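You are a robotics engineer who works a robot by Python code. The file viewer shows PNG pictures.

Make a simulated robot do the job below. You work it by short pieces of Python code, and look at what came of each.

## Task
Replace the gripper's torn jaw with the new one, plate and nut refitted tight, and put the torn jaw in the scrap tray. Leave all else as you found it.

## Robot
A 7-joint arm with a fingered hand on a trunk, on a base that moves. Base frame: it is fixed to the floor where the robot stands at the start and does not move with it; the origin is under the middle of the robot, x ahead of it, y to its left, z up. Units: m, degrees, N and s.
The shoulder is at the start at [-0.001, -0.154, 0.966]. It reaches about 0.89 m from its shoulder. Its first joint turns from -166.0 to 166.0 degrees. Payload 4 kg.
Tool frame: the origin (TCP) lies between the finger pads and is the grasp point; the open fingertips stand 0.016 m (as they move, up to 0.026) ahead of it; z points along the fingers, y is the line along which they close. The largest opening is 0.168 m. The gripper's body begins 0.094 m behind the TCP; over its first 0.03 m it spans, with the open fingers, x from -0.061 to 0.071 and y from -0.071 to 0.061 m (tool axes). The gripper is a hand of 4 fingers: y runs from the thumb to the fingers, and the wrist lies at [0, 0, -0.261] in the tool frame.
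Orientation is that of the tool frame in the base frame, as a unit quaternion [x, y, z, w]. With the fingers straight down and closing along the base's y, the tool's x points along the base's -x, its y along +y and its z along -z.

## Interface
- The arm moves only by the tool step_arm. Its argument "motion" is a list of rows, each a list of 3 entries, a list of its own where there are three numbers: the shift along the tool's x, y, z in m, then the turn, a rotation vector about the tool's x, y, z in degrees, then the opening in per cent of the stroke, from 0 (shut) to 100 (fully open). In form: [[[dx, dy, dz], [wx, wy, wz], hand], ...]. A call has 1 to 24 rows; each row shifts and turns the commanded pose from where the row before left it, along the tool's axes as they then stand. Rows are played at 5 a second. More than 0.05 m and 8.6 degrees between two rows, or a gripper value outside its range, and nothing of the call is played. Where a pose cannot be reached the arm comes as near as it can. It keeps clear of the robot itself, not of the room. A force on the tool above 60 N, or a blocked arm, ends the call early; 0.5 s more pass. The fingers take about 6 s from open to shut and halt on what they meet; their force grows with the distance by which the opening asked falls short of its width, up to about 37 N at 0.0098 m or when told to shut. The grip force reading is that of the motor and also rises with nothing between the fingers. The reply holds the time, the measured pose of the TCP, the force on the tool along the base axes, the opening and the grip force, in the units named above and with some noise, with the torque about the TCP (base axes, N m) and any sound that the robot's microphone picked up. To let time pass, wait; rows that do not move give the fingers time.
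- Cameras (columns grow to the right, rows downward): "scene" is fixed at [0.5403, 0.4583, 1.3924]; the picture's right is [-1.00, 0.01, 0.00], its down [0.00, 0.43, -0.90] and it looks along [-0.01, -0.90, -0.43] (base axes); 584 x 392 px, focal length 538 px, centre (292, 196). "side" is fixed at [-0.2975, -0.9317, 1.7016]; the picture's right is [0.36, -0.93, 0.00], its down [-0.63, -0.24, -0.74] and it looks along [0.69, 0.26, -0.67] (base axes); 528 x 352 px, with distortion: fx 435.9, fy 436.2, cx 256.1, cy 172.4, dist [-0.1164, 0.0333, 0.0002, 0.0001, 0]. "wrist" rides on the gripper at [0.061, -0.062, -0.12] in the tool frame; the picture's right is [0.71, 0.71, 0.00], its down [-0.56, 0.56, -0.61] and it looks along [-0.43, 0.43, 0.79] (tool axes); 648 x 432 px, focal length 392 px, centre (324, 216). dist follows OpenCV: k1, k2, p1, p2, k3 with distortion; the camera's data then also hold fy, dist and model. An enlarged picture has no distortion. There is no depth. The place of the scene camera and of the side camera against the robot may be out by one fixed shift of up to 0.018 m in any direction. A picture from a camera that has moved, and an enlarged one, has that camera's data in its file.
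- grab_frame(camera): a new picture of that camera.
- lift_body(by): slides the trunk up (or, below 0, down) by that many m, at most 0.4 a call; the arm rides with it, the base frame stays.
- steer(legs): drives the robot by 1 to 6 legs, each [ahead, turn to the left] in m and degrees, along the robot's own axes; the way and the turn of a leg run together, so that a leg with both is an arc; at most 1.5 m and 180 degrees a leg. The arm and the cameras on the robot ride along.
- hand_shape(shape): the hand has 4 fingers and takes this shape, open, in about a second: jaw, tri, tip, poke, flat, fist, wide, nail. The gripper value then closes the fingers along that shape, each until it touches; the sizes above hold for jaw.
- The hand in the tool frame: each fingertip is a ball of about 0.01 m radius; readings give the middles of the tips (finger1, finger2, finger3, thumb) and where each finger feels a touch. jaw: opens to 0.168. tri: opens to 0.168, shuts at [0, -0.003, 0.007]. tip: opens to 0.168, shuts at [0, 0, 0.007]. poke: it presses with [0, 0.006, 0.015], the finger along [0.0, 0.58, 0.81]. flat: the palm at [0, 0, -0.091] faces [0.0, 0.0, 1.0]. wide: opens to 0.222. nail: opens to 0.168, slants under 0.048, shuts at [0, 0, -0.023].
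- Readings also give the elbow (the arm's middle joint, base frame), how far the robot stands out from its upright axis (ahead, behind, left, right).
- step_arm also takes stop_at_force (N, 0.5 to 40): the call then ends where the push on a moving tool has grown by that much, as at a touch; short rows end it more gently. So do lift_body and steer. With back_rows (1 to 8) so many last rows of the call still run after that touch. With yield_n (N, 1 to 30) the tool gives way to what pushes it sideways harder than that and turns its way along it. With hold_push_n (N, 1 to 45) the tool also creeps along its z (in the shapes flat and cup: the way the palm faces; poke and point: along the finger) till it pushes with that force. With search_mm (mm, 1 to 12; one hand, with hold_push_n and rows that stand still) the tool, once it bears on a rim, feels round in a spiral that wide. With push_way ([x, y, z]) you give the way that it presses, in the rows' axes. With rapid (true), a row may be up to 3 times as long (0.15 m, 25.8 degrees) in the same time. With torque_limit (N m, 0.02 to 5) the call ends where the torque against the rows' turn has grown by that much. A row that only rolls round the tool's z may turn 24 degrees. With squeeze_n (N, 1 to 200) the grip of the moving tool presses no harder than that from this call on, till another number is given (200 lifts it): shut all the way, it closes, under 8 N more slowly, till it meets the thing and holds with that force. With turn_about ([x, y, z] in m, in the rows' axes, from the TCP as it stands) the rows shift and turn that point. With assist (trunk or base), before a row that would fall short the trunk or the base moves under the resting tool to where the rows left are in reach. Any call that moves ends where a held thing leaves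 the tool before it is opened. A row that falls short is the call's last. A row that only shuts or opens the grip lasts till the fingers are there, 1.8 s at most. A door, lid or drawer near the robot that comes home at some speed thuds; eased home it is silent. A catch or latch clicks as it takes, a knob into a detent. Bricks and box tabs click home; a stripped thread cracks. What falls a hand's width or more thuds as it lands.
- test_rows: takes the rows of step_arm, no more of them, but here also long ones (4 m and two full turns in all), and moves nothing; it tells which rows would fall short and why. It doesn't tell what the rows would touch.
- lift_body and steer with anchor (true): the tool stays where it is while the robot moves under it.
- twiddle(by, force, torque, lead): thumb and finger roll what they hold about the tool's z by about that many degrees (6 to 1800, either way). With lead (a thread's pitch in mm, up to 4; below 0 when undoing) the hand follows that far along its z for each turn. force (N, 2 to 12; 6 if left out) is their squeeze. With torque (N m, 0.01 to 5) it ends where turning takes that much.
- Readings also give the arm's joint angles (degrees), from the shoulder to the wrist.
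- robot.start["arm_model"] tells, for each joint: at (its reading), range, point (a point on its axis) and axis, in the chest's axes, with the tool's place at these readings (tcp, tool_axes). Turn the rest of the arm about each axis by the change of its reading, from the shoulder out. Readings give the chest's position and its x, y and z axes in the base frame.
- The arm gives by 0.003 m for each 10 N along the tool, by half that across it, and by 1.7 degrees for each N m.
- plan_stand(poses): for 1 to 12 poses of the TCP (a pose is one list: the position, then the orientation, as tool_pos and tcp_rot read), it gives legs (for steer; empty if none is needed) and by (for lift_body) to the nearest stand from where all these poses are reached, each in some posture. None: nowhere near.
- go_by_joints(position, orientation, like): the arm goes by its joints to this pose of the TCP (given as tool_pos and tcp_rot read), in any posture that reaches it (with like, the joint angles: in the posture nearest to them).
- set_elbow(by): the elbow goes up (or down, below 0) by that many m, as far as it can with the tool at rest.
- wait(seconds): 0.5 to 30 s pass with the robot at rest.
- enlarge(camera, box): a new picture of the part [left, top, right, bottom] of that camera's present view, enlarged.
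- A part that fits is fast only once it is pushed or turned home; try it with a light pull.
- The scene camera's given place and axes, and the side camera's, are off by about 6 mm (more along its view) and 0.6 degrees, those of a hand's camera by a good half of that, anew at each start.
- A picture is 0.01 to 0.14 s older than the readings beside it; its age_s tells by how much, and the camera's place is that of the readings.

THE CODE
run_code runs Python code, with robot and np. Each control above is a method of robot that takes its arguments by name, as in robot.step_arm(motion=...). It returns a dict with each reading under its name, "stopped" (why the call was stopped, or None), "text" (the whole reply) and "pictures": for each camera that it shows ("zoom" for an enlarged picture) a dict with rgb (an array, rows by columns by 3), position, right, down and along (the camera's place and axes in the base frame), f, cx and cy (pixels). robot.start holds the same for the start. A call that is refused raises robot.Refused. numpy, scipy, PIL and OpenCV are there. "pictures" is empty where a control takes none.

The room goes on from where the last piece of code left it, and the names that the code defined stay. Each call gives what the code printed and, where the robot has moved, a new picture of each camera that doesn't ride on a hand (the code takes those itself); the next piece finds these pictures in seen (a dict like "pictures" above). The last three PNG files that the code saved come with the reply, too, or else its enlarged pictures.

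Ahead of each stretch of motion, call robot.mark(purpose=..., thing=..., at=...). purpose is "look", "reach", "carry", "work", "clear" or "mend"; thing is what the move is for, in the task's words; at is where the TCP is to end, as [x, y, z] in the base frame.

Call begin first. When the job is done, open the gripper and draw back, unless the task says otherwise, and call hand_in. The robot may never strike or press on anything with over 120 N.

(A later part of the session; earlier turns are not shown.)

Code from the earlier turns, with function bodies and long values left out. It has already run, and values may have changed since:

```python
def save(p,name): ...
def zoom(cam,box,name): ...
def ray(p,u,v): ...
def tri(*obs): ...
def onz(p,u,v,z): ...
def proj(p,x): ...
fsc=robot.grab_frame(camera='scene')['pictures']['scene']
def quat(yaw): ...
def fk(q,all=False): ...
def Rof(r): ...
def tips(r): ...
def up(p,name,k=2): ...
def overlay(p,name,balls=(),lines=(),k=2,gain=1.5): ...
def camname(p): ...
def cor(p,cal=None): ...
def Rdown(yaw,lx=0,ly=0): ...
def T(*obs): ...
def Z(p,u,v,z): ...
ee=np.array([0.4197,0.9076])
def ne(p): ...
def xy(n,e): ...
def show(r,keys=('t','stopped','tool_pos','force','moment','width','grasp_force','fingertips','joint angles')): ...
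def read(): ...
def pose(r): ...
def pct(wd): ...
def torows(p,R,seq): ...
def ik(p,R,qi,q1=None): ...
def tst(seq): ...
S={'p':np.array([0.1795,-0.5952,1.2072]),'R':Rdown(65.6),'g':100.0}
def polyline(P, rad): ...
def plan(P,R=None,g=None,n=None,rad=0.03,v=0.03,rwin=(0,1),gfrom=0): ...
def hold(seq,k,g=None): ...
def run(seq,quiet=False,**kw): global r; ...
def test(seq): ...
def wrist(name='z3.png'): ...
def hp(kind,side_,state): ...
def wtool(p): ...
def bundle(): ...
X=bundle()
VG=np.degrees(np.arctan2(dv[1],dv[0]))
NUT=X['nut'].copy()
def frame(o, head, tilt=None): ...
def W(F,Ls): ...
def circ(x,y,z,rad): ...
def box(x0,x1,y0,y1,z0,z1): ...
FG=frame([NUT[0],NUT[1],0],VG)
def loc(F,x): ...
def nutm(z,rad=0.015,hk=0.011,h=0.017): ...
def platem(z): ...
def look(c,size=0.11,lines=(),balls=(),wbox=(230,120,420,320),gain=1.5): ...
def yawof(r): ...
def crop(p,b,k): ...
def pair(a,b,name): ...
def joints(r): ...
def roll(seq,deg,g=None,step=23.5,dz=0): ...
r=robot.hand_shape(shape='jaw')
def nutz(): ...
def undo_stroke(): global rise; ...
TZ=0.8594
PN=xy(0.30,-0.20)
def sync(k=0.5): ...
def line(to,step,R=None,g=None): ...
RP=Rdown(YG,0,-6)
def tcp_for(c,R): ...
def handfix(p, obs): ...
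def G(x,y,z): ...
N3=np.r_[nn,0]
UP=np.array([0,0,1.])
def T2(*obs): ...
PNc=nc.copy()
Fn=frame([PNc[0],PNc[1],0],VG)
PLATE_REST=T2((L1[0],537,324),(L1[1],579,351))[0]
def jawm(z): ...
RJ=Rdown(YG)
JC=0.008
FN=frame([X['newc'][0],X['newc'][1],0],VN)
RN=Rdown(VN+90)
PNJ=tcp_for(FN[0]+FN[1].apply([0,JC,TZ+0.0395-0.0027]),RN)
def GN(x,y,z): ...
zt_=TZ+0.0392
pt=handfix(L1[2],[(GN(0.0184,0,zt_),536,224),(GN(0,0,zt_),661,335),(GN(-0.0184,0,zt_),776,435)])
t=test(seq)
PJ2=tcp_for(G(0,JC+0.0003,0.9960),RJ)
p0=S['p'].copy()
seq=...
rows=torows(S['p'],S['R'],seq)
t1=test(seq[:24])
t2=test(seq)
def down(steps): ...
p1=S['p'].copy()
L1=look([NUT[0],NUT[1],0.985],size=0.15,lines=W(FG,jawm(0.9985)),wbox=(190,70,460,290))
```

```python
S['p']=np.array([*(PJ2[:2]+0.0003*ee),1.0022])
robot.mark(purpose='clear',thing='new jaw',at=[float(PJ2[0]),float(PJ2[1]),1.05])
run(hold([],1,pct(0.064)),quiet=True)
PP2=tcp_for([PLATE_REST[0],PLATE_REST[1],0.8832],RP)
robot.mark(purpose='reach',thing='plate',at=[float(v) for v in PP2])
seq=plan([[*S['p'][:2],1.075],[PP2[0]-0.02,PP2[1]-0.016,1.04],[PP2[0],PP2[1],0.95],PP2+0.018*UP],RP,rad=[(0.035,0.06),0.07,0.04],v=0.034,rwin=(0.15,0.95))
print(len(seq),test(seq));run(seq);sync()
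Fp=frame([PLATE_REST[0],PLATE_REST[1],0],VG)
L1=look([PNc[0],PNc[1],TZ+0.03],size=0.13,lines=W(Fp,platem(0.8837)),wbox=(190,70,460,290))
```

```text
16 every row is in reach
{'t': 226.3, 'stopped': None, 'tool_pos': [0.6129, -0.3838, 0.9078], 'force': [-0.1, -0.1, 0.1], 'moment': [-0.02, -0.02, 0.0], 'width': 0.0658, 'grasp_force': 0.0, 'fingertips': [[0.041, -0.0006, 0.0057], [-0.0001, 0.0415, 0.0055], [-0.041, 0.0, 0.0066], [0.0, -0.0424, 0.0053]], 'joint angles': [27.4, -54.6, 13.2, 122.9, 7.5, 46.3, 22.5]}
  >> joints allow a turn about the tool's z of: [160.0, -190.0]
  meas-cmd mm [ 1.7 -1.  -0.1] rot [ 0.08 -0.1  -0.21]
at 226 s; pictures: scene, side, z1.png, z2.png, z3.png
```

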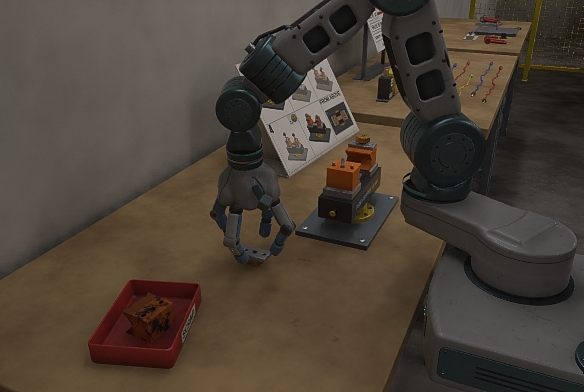

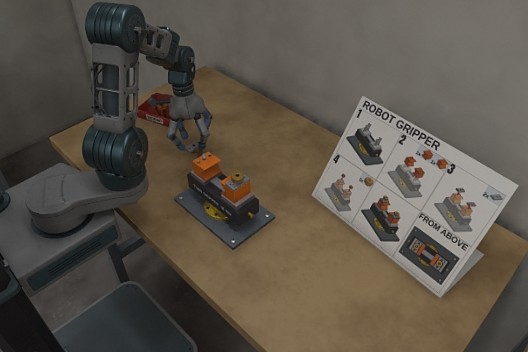

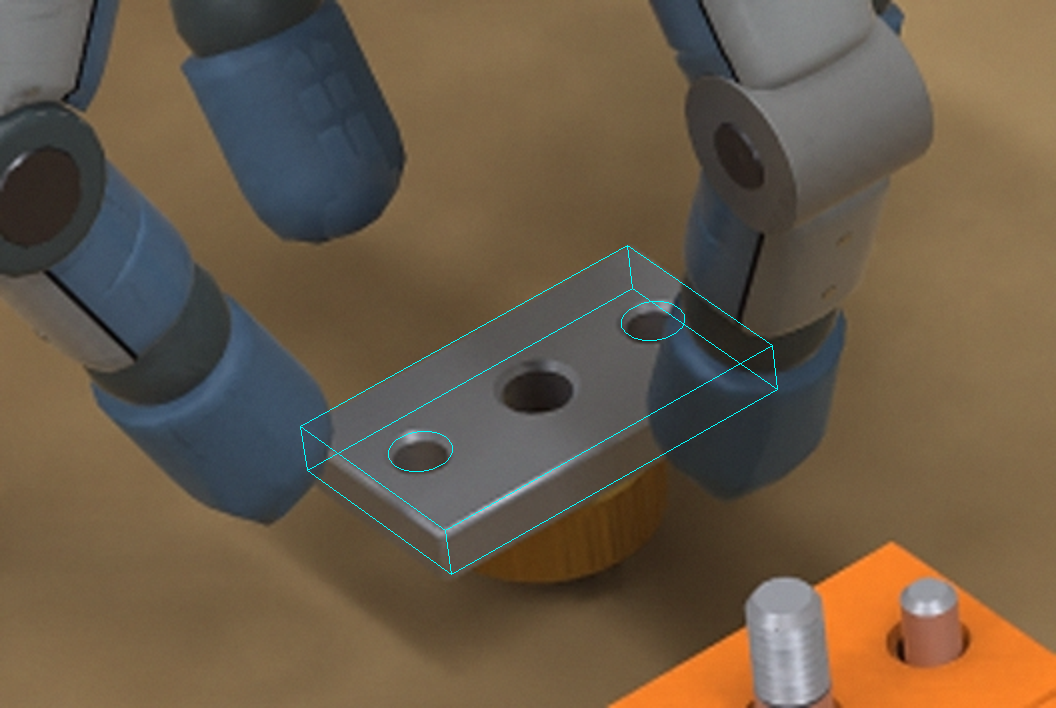

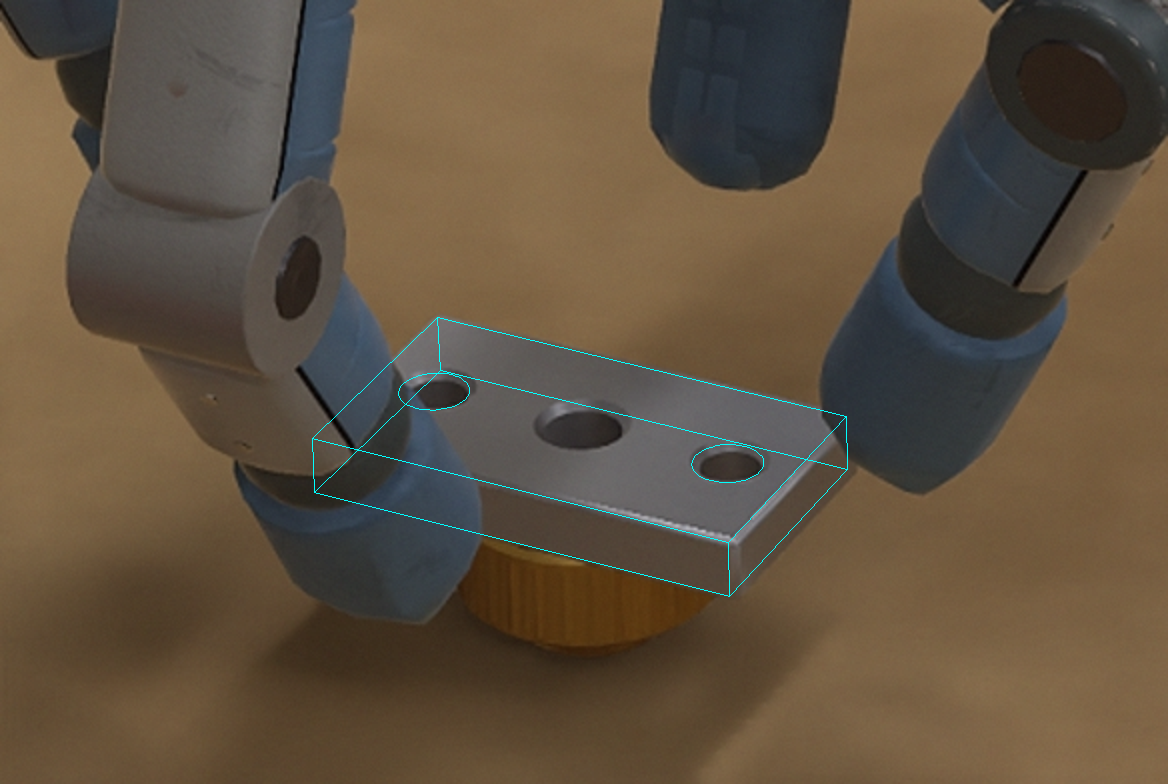

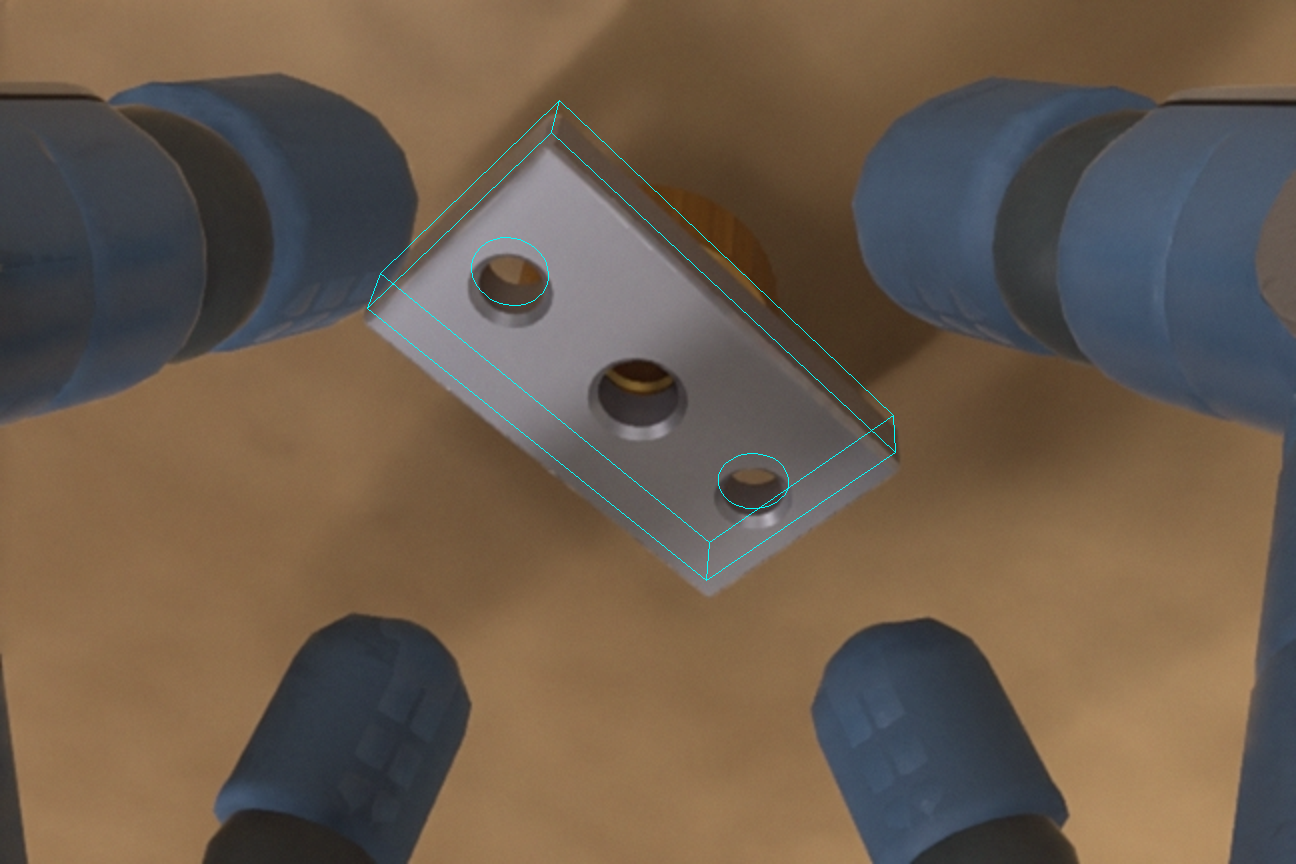

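```python
def GP(x,y,z): return Fp[0]+Fp[1].apply([x,y,z])
pt=handfix(L1[2],[(GP(0.0184,0,0.8838),511,289),(GP(0,0,0.8838),638,399),(GP(-0.0184,0,0.8838),754,497)])
print(pt,S['p']);S['p'][:2]=pt[:2]
run(line(PP2-0.0004*UP,0.0046,RP,pct(0.061)),stop_at_force=3)
if not r['stopped']: run(hold([],3,0),squeeze_n=8)
L1=look([PNc[0],PNc[1],TZ+0.02],size=0.13,lines=W(Fp,platem(0.8837)),wbox=(190,70,460,290))
```

```text
fix mm [[-0.6, 1.8, 0.0], [-0.8, 2.0, 0.0], [-1.0, 2.0, 0.0]]
[ 0.6121 -0.3818  0.9078] [ 0.6121 -0.3833  0.9078]
{'t': 227.7, 'stopped': None, 'tool_pos': [0.6124, -0.3842, 0.888], 'force': [0.0, -0.3, 0.1], 'moment': [-0.04, -0.01, -0.01], 'width': 0.0606, 'grasp_force': 0.0, 'fingertips': [[0.0399, 0.0005, 0.0068], [0.0004, 0.0404, 0.0065], [-0.0387, -0.0004, 0.0071], [0.0005, -0.0405, 0.0066]], 'joint angles': [27.4, -54.4, 15.9, 124.0, 7.0, 42.6, 22.8]}
  >> joints allow a turn about the tool's z of: [160.0, -190.0]
  meas-cmd mm [ 1.2 -1.4 -1.5] rot [ 0.08 -0.1  -0.21]
{'t': 230.1, 'stopped': None, 'tool_pos': [0.6124, -0.3841, 0.8881], 'force': [0.0, -0.3, 0.3], 'moment': [0.02, -0.03, -0.02], 'width': 0.0423, 'grasp_force': 8.0, 'fingertips': [[0.0232, 0.0007, 0.0055], [0.0001, 0.0354, 0.0056], [-0.0222, 0.0001, 0.0068], [-0.0003, -0.0335, 0.0062]], 'joint angles': [27.5, -54.4, 15.9, 124.0, 7.0, 42.5, 22.8]}
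  >> mean force: [-0.12, 0.03, 0.13] | touch: [[0.0149, 0.0001, 0.0069], [-0.0001, 0.0275, 0.0059], [-0.015, -0.0001, 0.0055], [-0.0006, -0.0261, 0.0061]] | joints allow a turn about the tool's z of: [160.0, -190.0]
  meas-cmd mm [ 1.2 -1.3 -1.4] rot [ 0.05 -0.26 -0.2 ]
at 230 s; pictures: scene, side, z1.png, z2.png, z3.png
```

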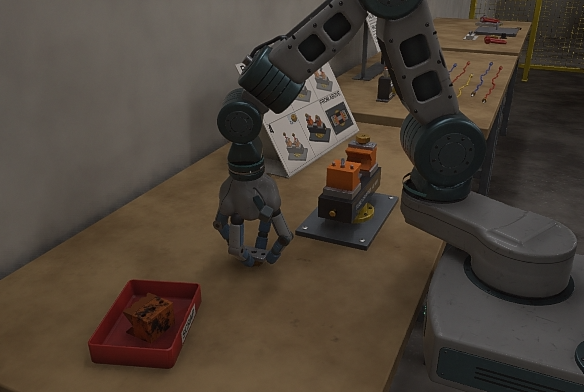

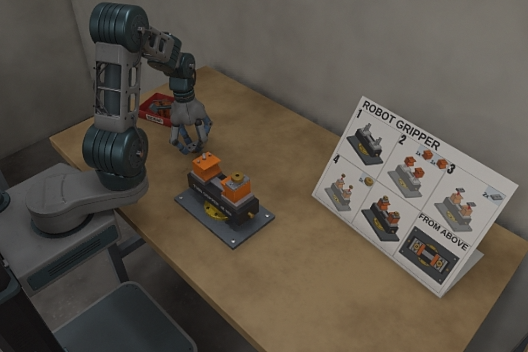

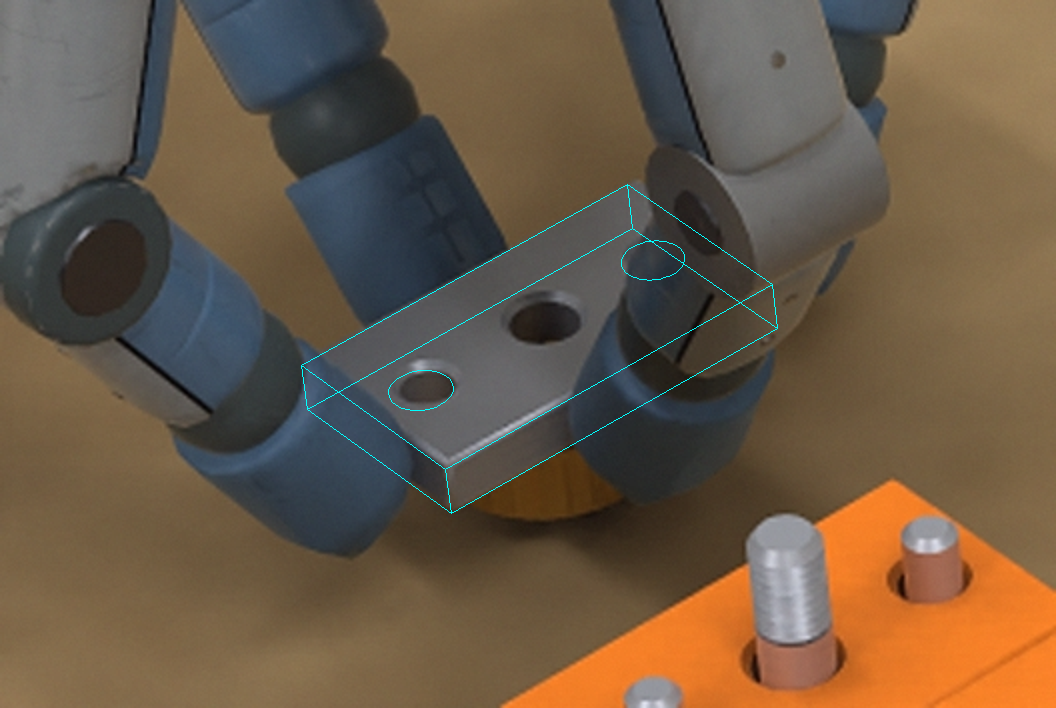

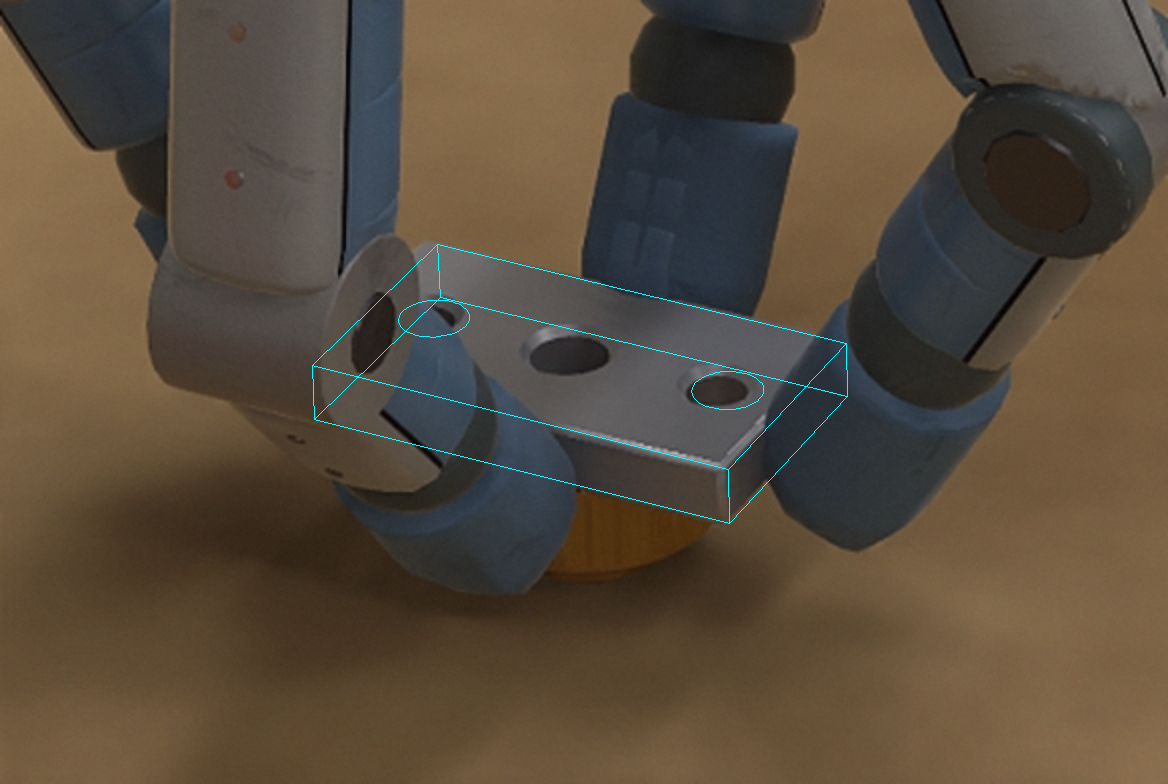

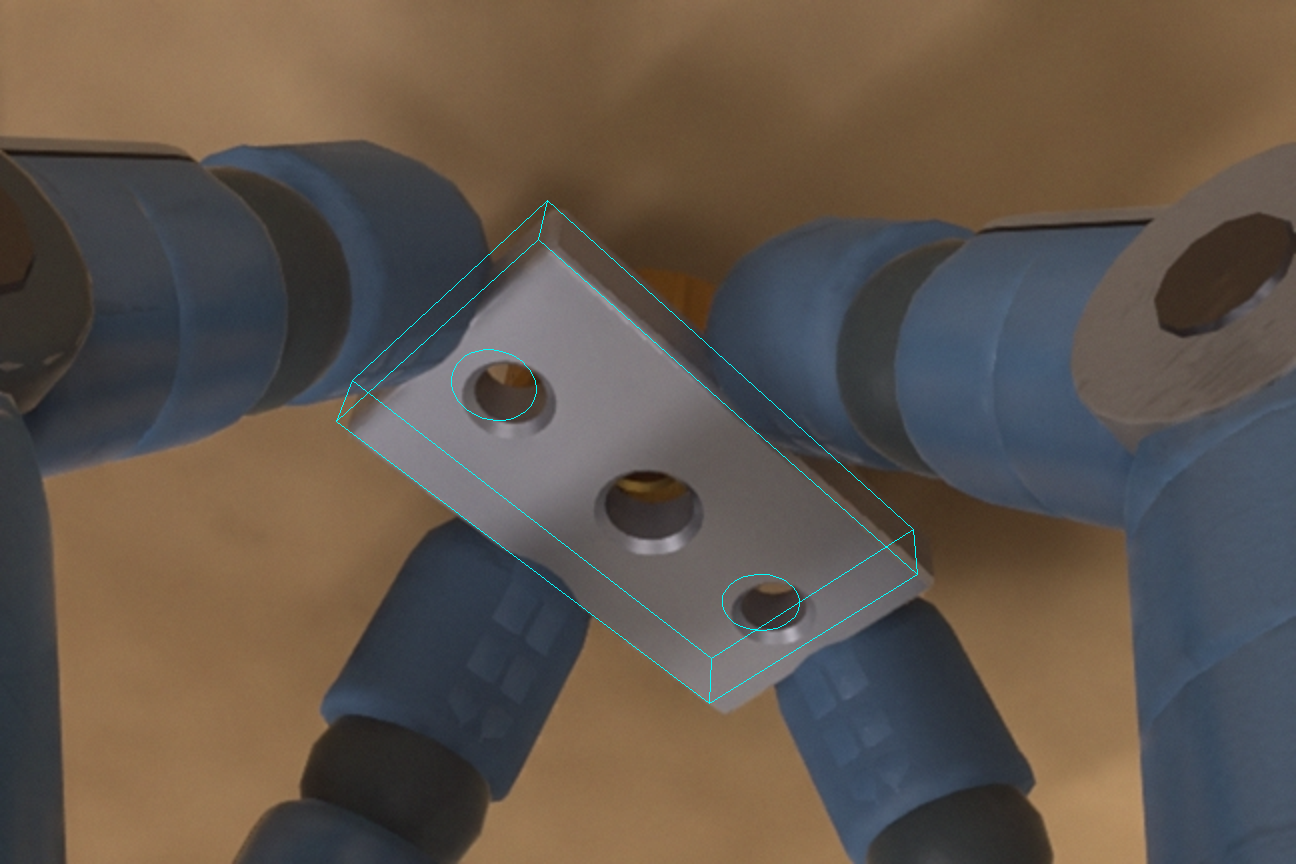

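```python
pc,e=T2((L1[0],543,318),(L1[1],565,350));print(pc,e)
off=S['p']-pc
tgt=G(0,0,1.0059)+off
robot.mark(purpose='carry',thing='plate onto the new jaw',at=[float(v) for v in tgt])
run(plan([S['p']+0.018*UP],n=3),quiet=True)
import cv2
def brass_at(x):
    c=cor(fsc);u=proj(c,x);p=robot.enlarge(camera='scene',box=[int(u[0]-30),int(u[1]-20),int(u[0]+30),int(u[1]+20)])['pictures']['zoom']
    v=proj(cor(p),x).astype(int);return np.median(cv2.cvtColor(p['rgb'],cv2.COLOR_RGB2HSV)[v[1]-6:v[1]+6,v[0]-15:v[0]+15].reshape(-1,3),0)
h=brass_at([PNc[0],PNc[1]+0.015,TZ+0.011]);print(h)
if h[1]>170 and not r['stopped']:
    seq=plan([[*S['p'][:2],0.96],[PN[0]-0.02,PN[1]-0.015,1.07],[tgt[0]+0.002,tgt[1]+0.002,1.07],tgt+0.023*UP],RP,rad=[0.04,0.07,(0.06,0.028)],v=0.028)
    print(len(seq),test(seq));run(seq)
L1=look([NUT[0],NUT[1],1.018],size=0.12,lines=W(FG,platem(1.0289)+[circ(0,0,1.0289,.0052)]),wbox=(190,70,460,290))
```

```text
[ 0.6124 -0.3836  0.884 ] [0.0002, 0.0002]
[ 16. 203.  57.]
18 every row is in reach
{'t': 235.1, 'stopped': None, 'tool_pos': [0.4434, -0.5109, 1.0336], 'force': [-1.1, -0.3, -1.4], 'moment': [-0.01, -0.02, 0.01], 'width': 0.0423, 'grasp_force': 8.0, 'fingertips': [[0.0232, 0.0007, 0.0055], [0.0001, 0.0354, 0.0056], [-0.0209, 0.0012, 0.0065], [-0.0003, -0.0335, 0.0062]], 'joint angles': [51.1, -58.3, -18.3, 129.3, 17.0, 68.9, -8.4]}
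  >> touch: [[0.0164, 0.0003, 0.007], [0.0, 0.0278, 0.0057], [-0.0149, 0.0001, 0.0056], [0.0005, -0.0266, 0.006]] | joints allow a turn about the tool's z of: [200.0, -160.0]
  meas-cmd mm [-0.3 -1.7 -0.8] rot [-0.07 -0.05  0.04]
at 235 s; pictures: scene, side, z1.png, z2.png, z3.png
```

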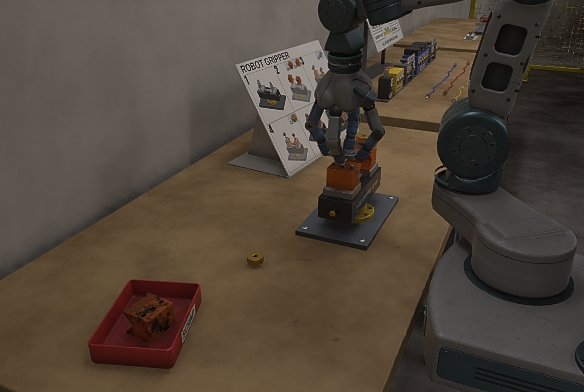

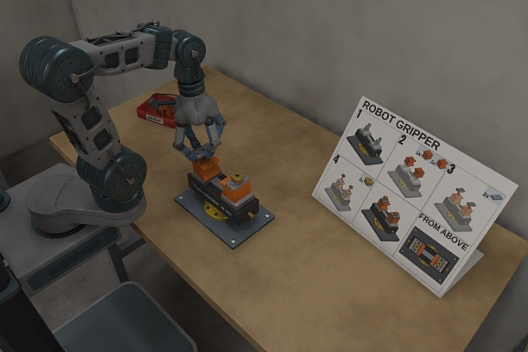

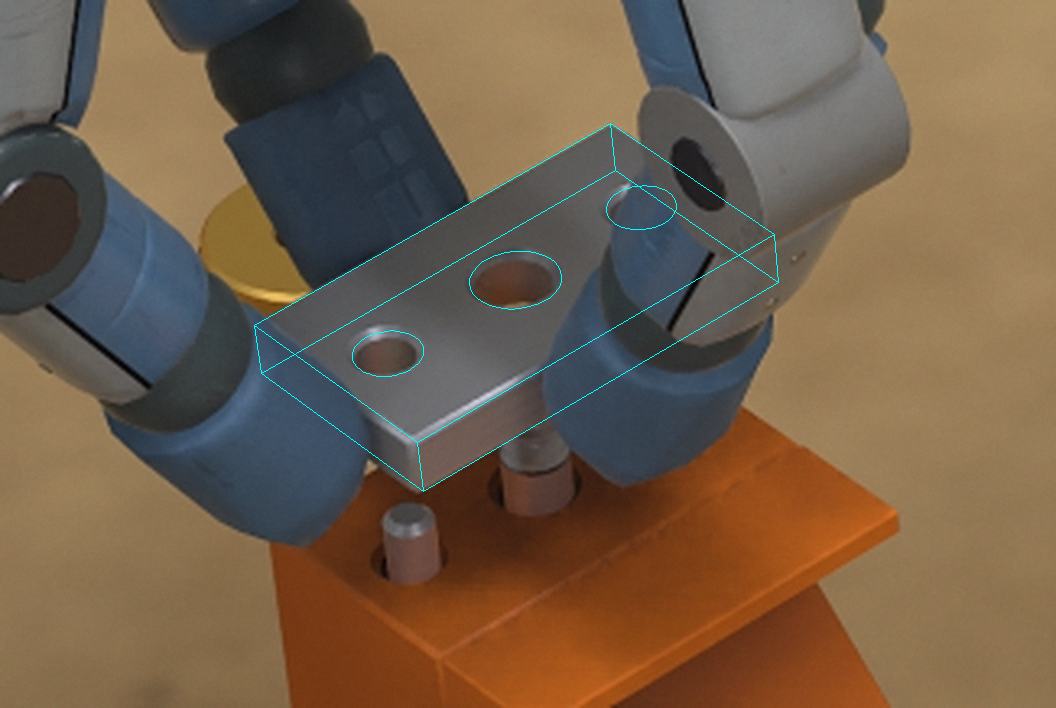

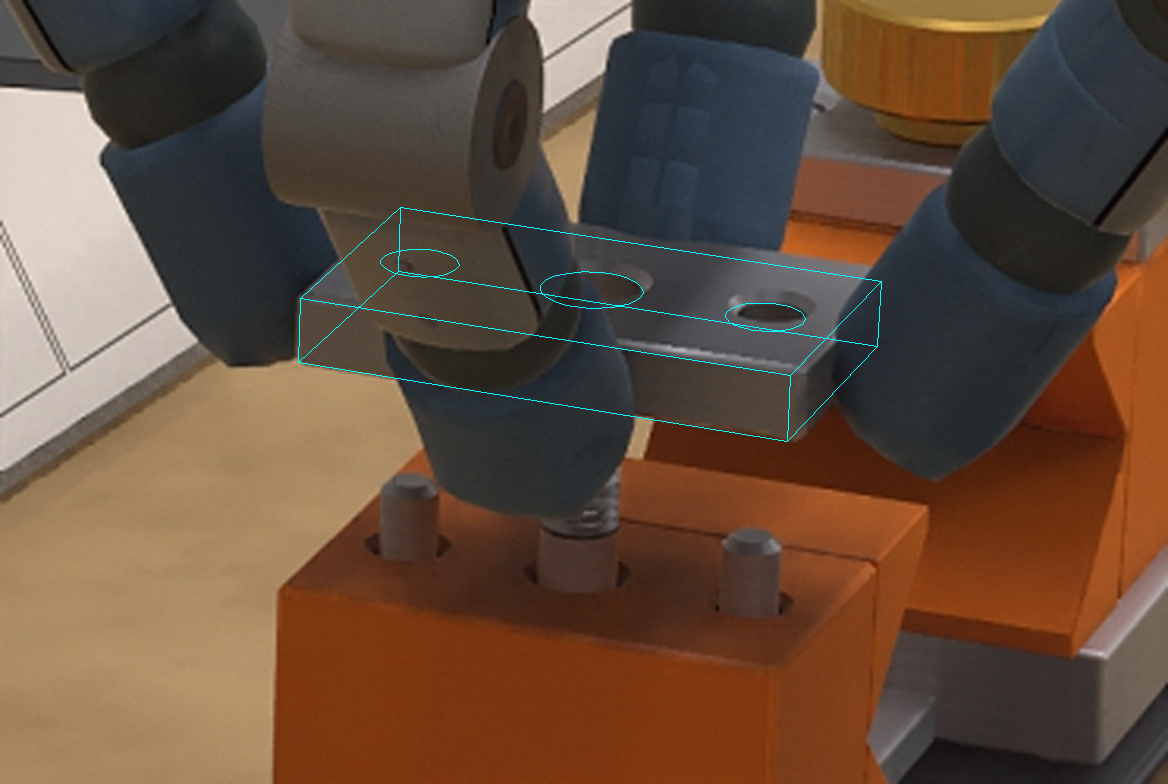

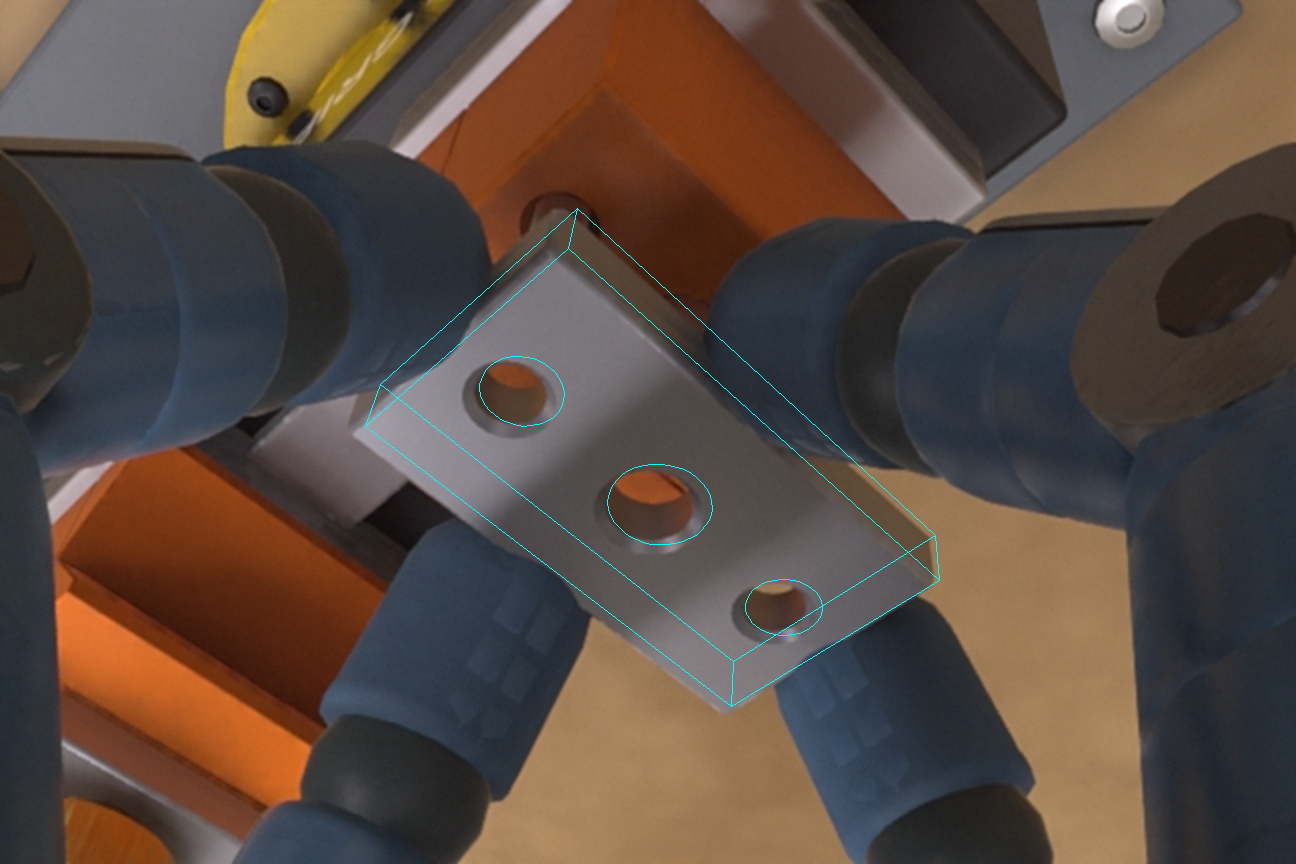

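```python
hh,e=T2((L1[0],387,351),(L1[1],772,306));dd,e2=T2((L1[0],409,514),(L1[1],752,536));print(hh,e,dd,e2)
d=(dd-hh)*[1,1,0];print(d)
p1=S['p']+d
seq=[(p1-c*UP-(d*0.5 if i==0 else 0),S['R'],S['g']) for i,c in enumerate(np.cumsum([2,2,2,1.5,1.5,2,2.5,2,1.5,1.5,1.5,1.2,1.2,1.2,1.2])/1000)]
run(seq,stop_at_force=4);S['p'][:2]=p1[:2]
L1=look([NUT[0],NUT[1],1.005],size=0.12,lines=W(FG,platem(1.0059)+[circ(0,0,1.0059,.0052)]),wbox=(190,70,460,290))
```

```text
[ 0.4274 -0.5026  1.0299] [0.0, 0.0] [ 0.4282 -0.5023  1.0051] [0.0, 0.0]
[ 0.0008  0.0003 -0.    ]
{'t': 238.3, 'stopped': "stopped in row 14: the force on the tool changed by as much as was asked; the commanded pose now lies on the row's line, as far along as the tool got", 'tool_pos': [0.4446, -0.5101, 1.0133], 'force': [0.1, 0.3, 1.0], 'moment': [-0.05, 0.02, 0.0], 'width': 0.042, 'grasp_force': 8.2, 'fingertips': [[0.0232, 0.0007, 0.0055], [0.0001, 0.0354, 0.0056], [-0.0209, 0.0012, 0.0065], [-0.0003, -0.0335, 0.0062]], 'joint angles': [51.1, -57.6, -17.2, 132.3, 14.6, 64.8, -6.4]}
  >> touch: [[0.0153, 0.0001, 0.007], [-0.0002, 0.0283, 0.006], [-0.0164, 0.0004, 0.0076], [0.0005, -0.0266, 0.0065]] | joints allow a turn about the tool's z of: [200.0, -170.0] | stopped in row 14: the force on the tool changed by as much as was asked; the commanded pose now lies on the row's line, as far along as the tool got
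  meas-cmd mm [0. 0. 0.] rot [-0.29  0.07 -0.05]
at 238 s; pictures: scene, side, z1.png, z2.png, z3.png
```

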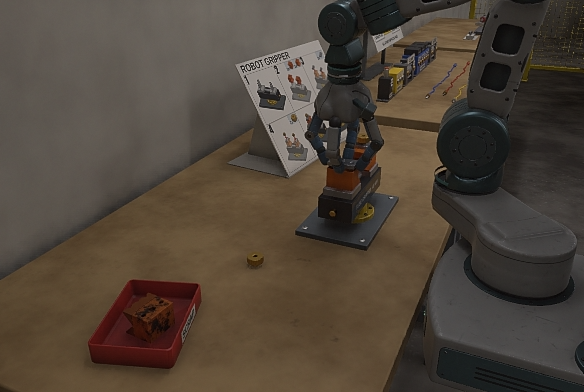

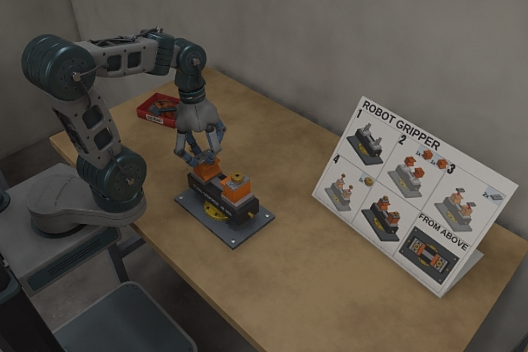

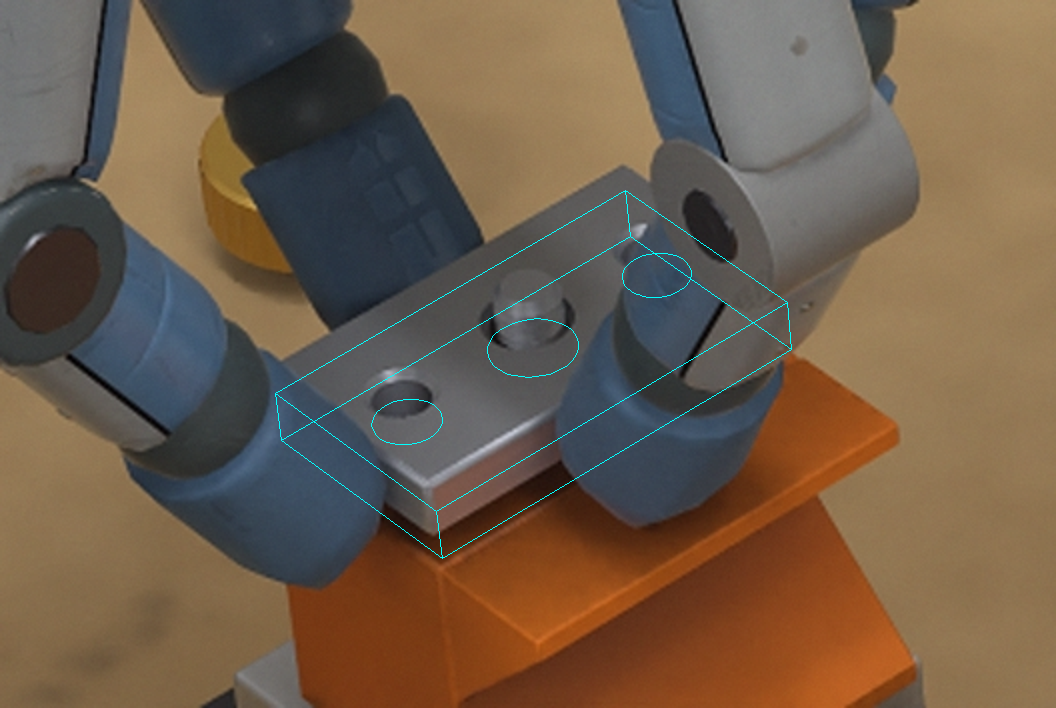

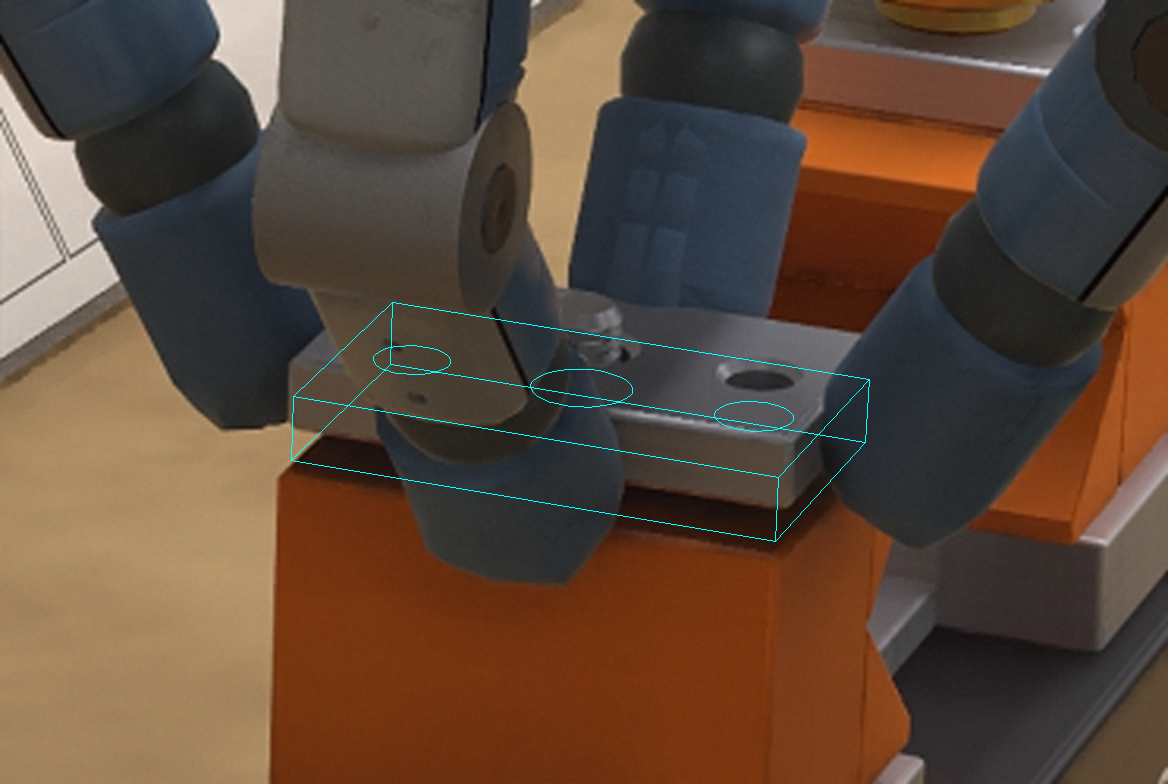

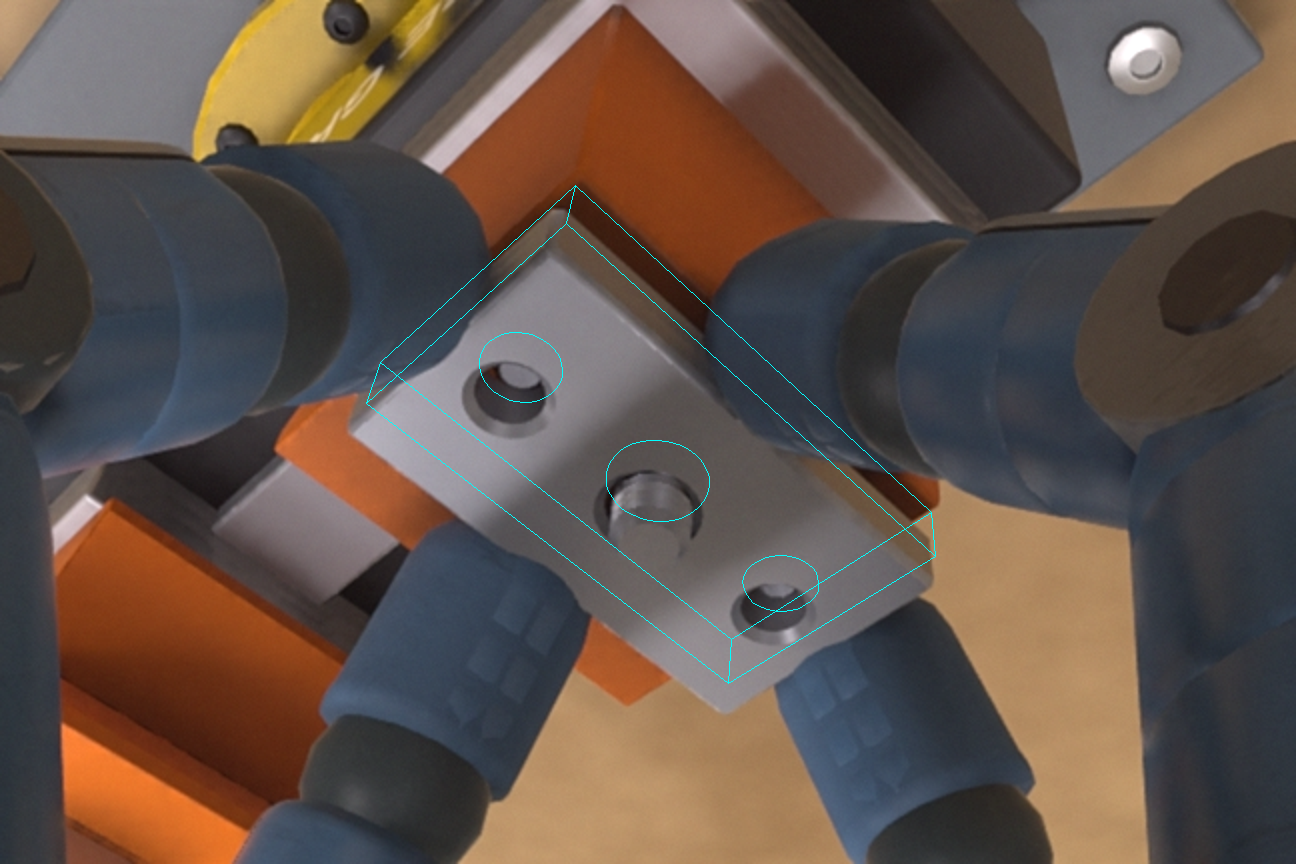

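```python
robot.mark(purpose='clear',thing='plate',at=[float(NUT[0]),float(NUT[1]),1.05])
run(hold([],2,pct(0.062)))
Ln=look([PNc[0],PNc[1],TZ+0.01],lines=W(Fn,nutm(PNc[2])))
L1=look([NUT[0],NUT[1],1.005],size=0.12,lines=W(FG,platem(1.0059)+[circ(0,0,1.0059,.0052)]),wbox=(190,70,460,290))
overlay(cor(Ln[1]),'z1.png',lines=W(Fn,nutm(PNc[2])))
```

```text
{'t': 239.5, 'stopped': None, 'tool_pos': [0.4445, -0.5101, 1.0131], 'force': [0.3, 0.2, -0.1], 'moment': [-0.05, -0.01, 0.0], 'width': 0.0616, 'grasp_force': 0.0, 'fingertips': [[0.04, -0.0003, 0.0057], [0.0004, 0.0409, 0.0069], [-0.0408, 0.0005, 0.0069], [0.0004, -0.0391, 0.0068]], 'joint angles': [51.1, -57.5, -17.2, 132.3, 14.3, 64.8, -6.3]}
  >> mean force: [0.19, 0.29, 0.71] | joints allow a turn about the tool's z of: [200.0, -170.0]
  meas-cmd mm [ 0.  -1.2 -0.2] rot [-0.07 -0.05  0.04]
at 240 s; pictures: scene, side, z2.png, z3.png, z1.png
```

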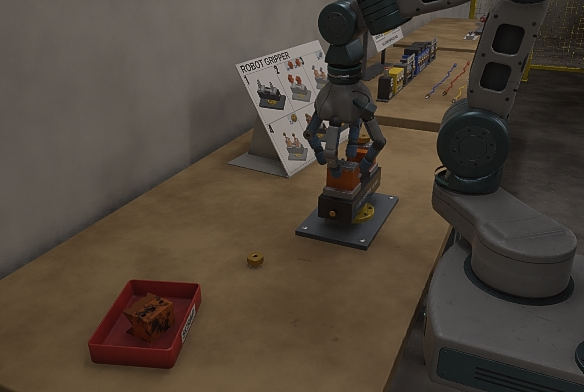

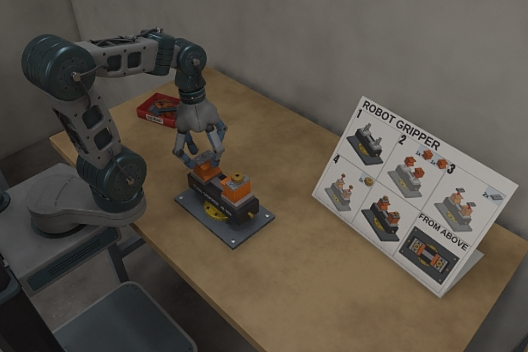

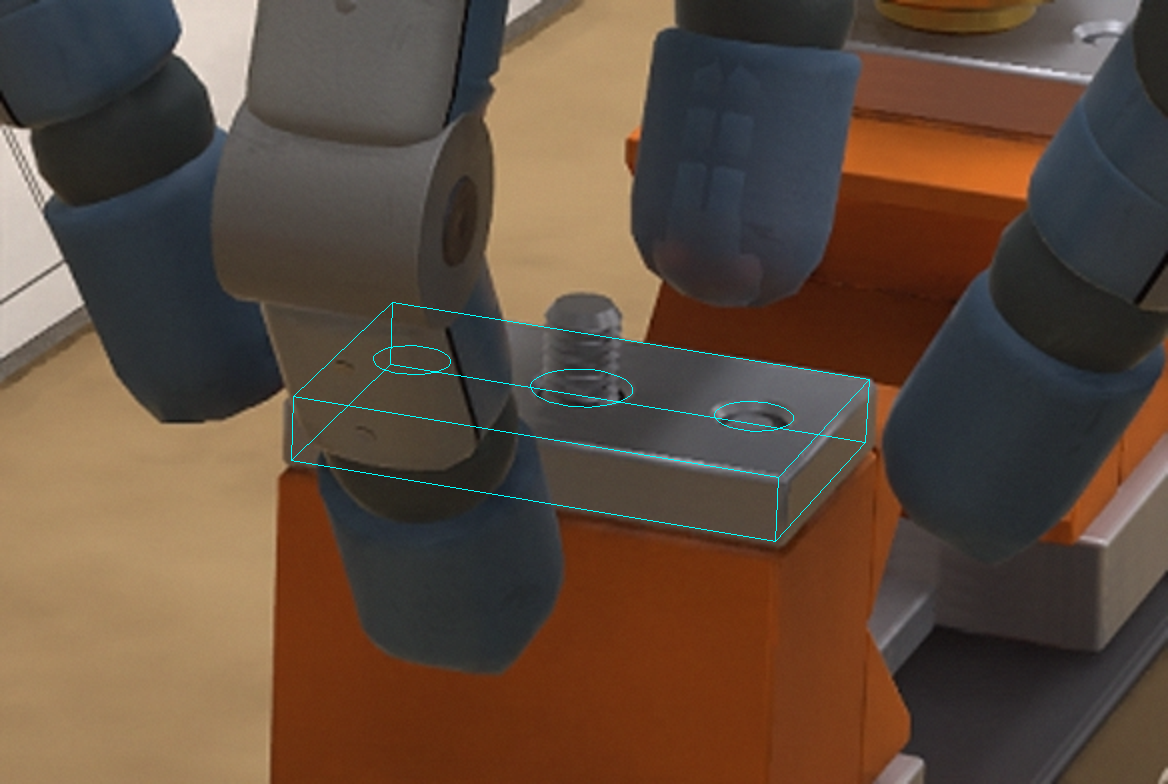

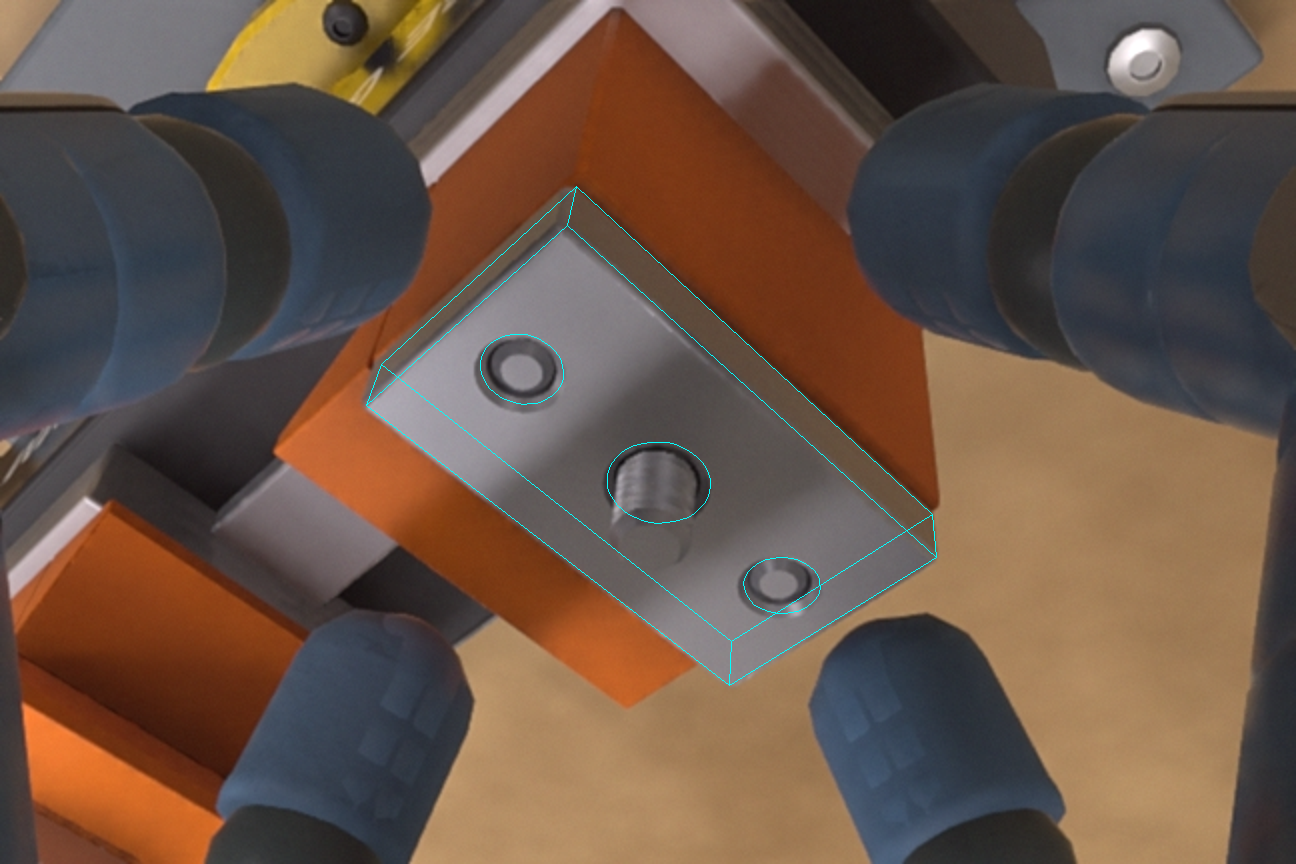

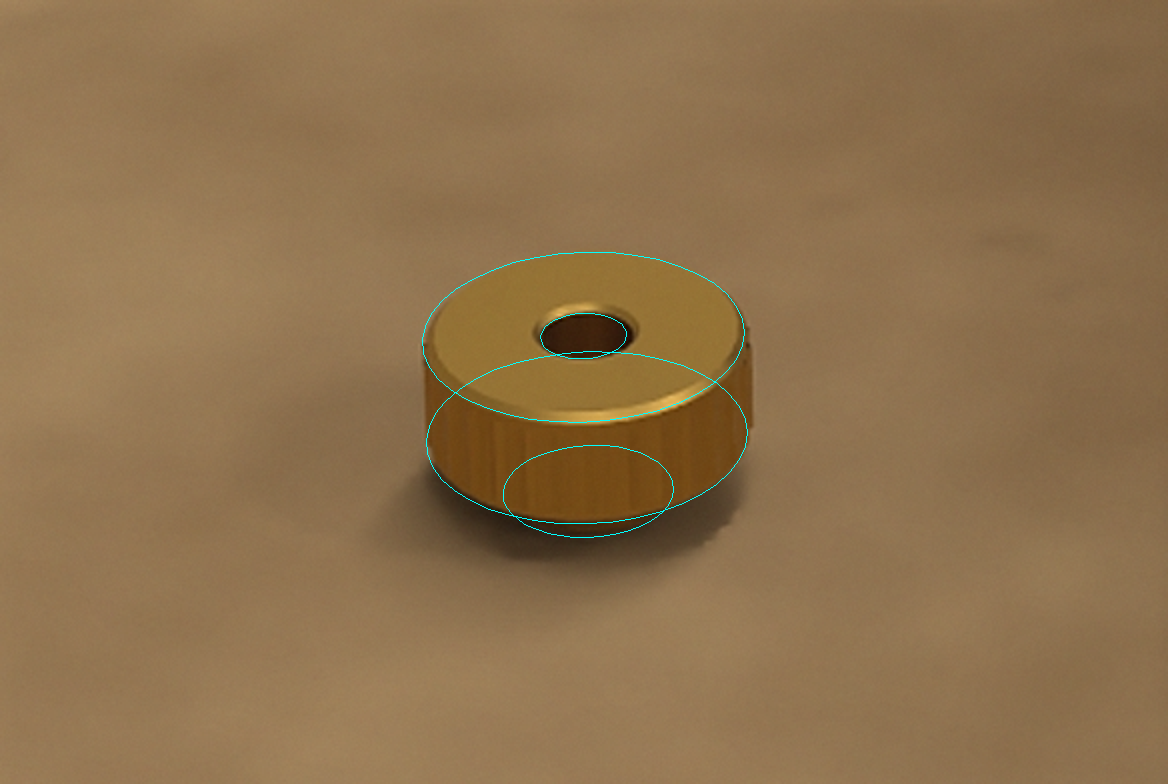

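```python
pt=handfix(L1[2],[(G(0.0184,0,1.0059),520,373),(G(-0.0184,0,1.0059),780,588)]);S['p'][:2]=pt[:2]
PNg=np.array([PNc[0],PNc[1],0.8788])
robot.mark(purpose='reach',thing='nut',at=[float(v) for v in PNg])
seq=plan([[*S['p'][:2],1.07],[PNg[0]-0.02,PNg[1]-0.016,1.04],[PNg[0],PNg[1],0.95],PNg+0.020*UP],Rdown(45),pct(0.043),rad=[(0.03,0.06),0.07,0.04],v=0.034,rwin=(0.1,0.95),gfrom=0.1)
print(len(seq),test(seq));run(seq);sync()
L1=look([PNc[0],PNc[1],TZ+0.02],size=0.13,lines=W(Fn,nutm(PNc[2])),wbox=(190,70,460,290))
```

```text
fix mm [[0.1, 0.4, 0.0], [-0.0, 0.4, 0.0]]
16 every row is in reach
{'t': 243.1, 'stopped': None, 'tool_pos': [0.6099, -0.3824, 0.8983], 'force': [0.2, 0.4, -0.2], 'moment': [0.0, 0.03, 0.02], 'width': 0.0431, 'grasp_force': 0.0, 'fingertips': [[0.0313, -0.0004, 0.0061], [0.0005, 0.0313, 0.0077], [-0.0313, 0.0, 0.0072], [0.0, -0.0308, 0.0064]], 'joint angles': [36.0, -60.1, 15.1, 121.7, 0.3, 43.0, -45.6]}
  >> joints allow a turn about the tool's z of: [230.0, -130.0]
  meas-cmd mm [-0.8  0.3 -0.5] rot [-0.24 -0.27  0.33]
at 243 s; pictures: scene, side, z1.png, z2.png, z3.png
```

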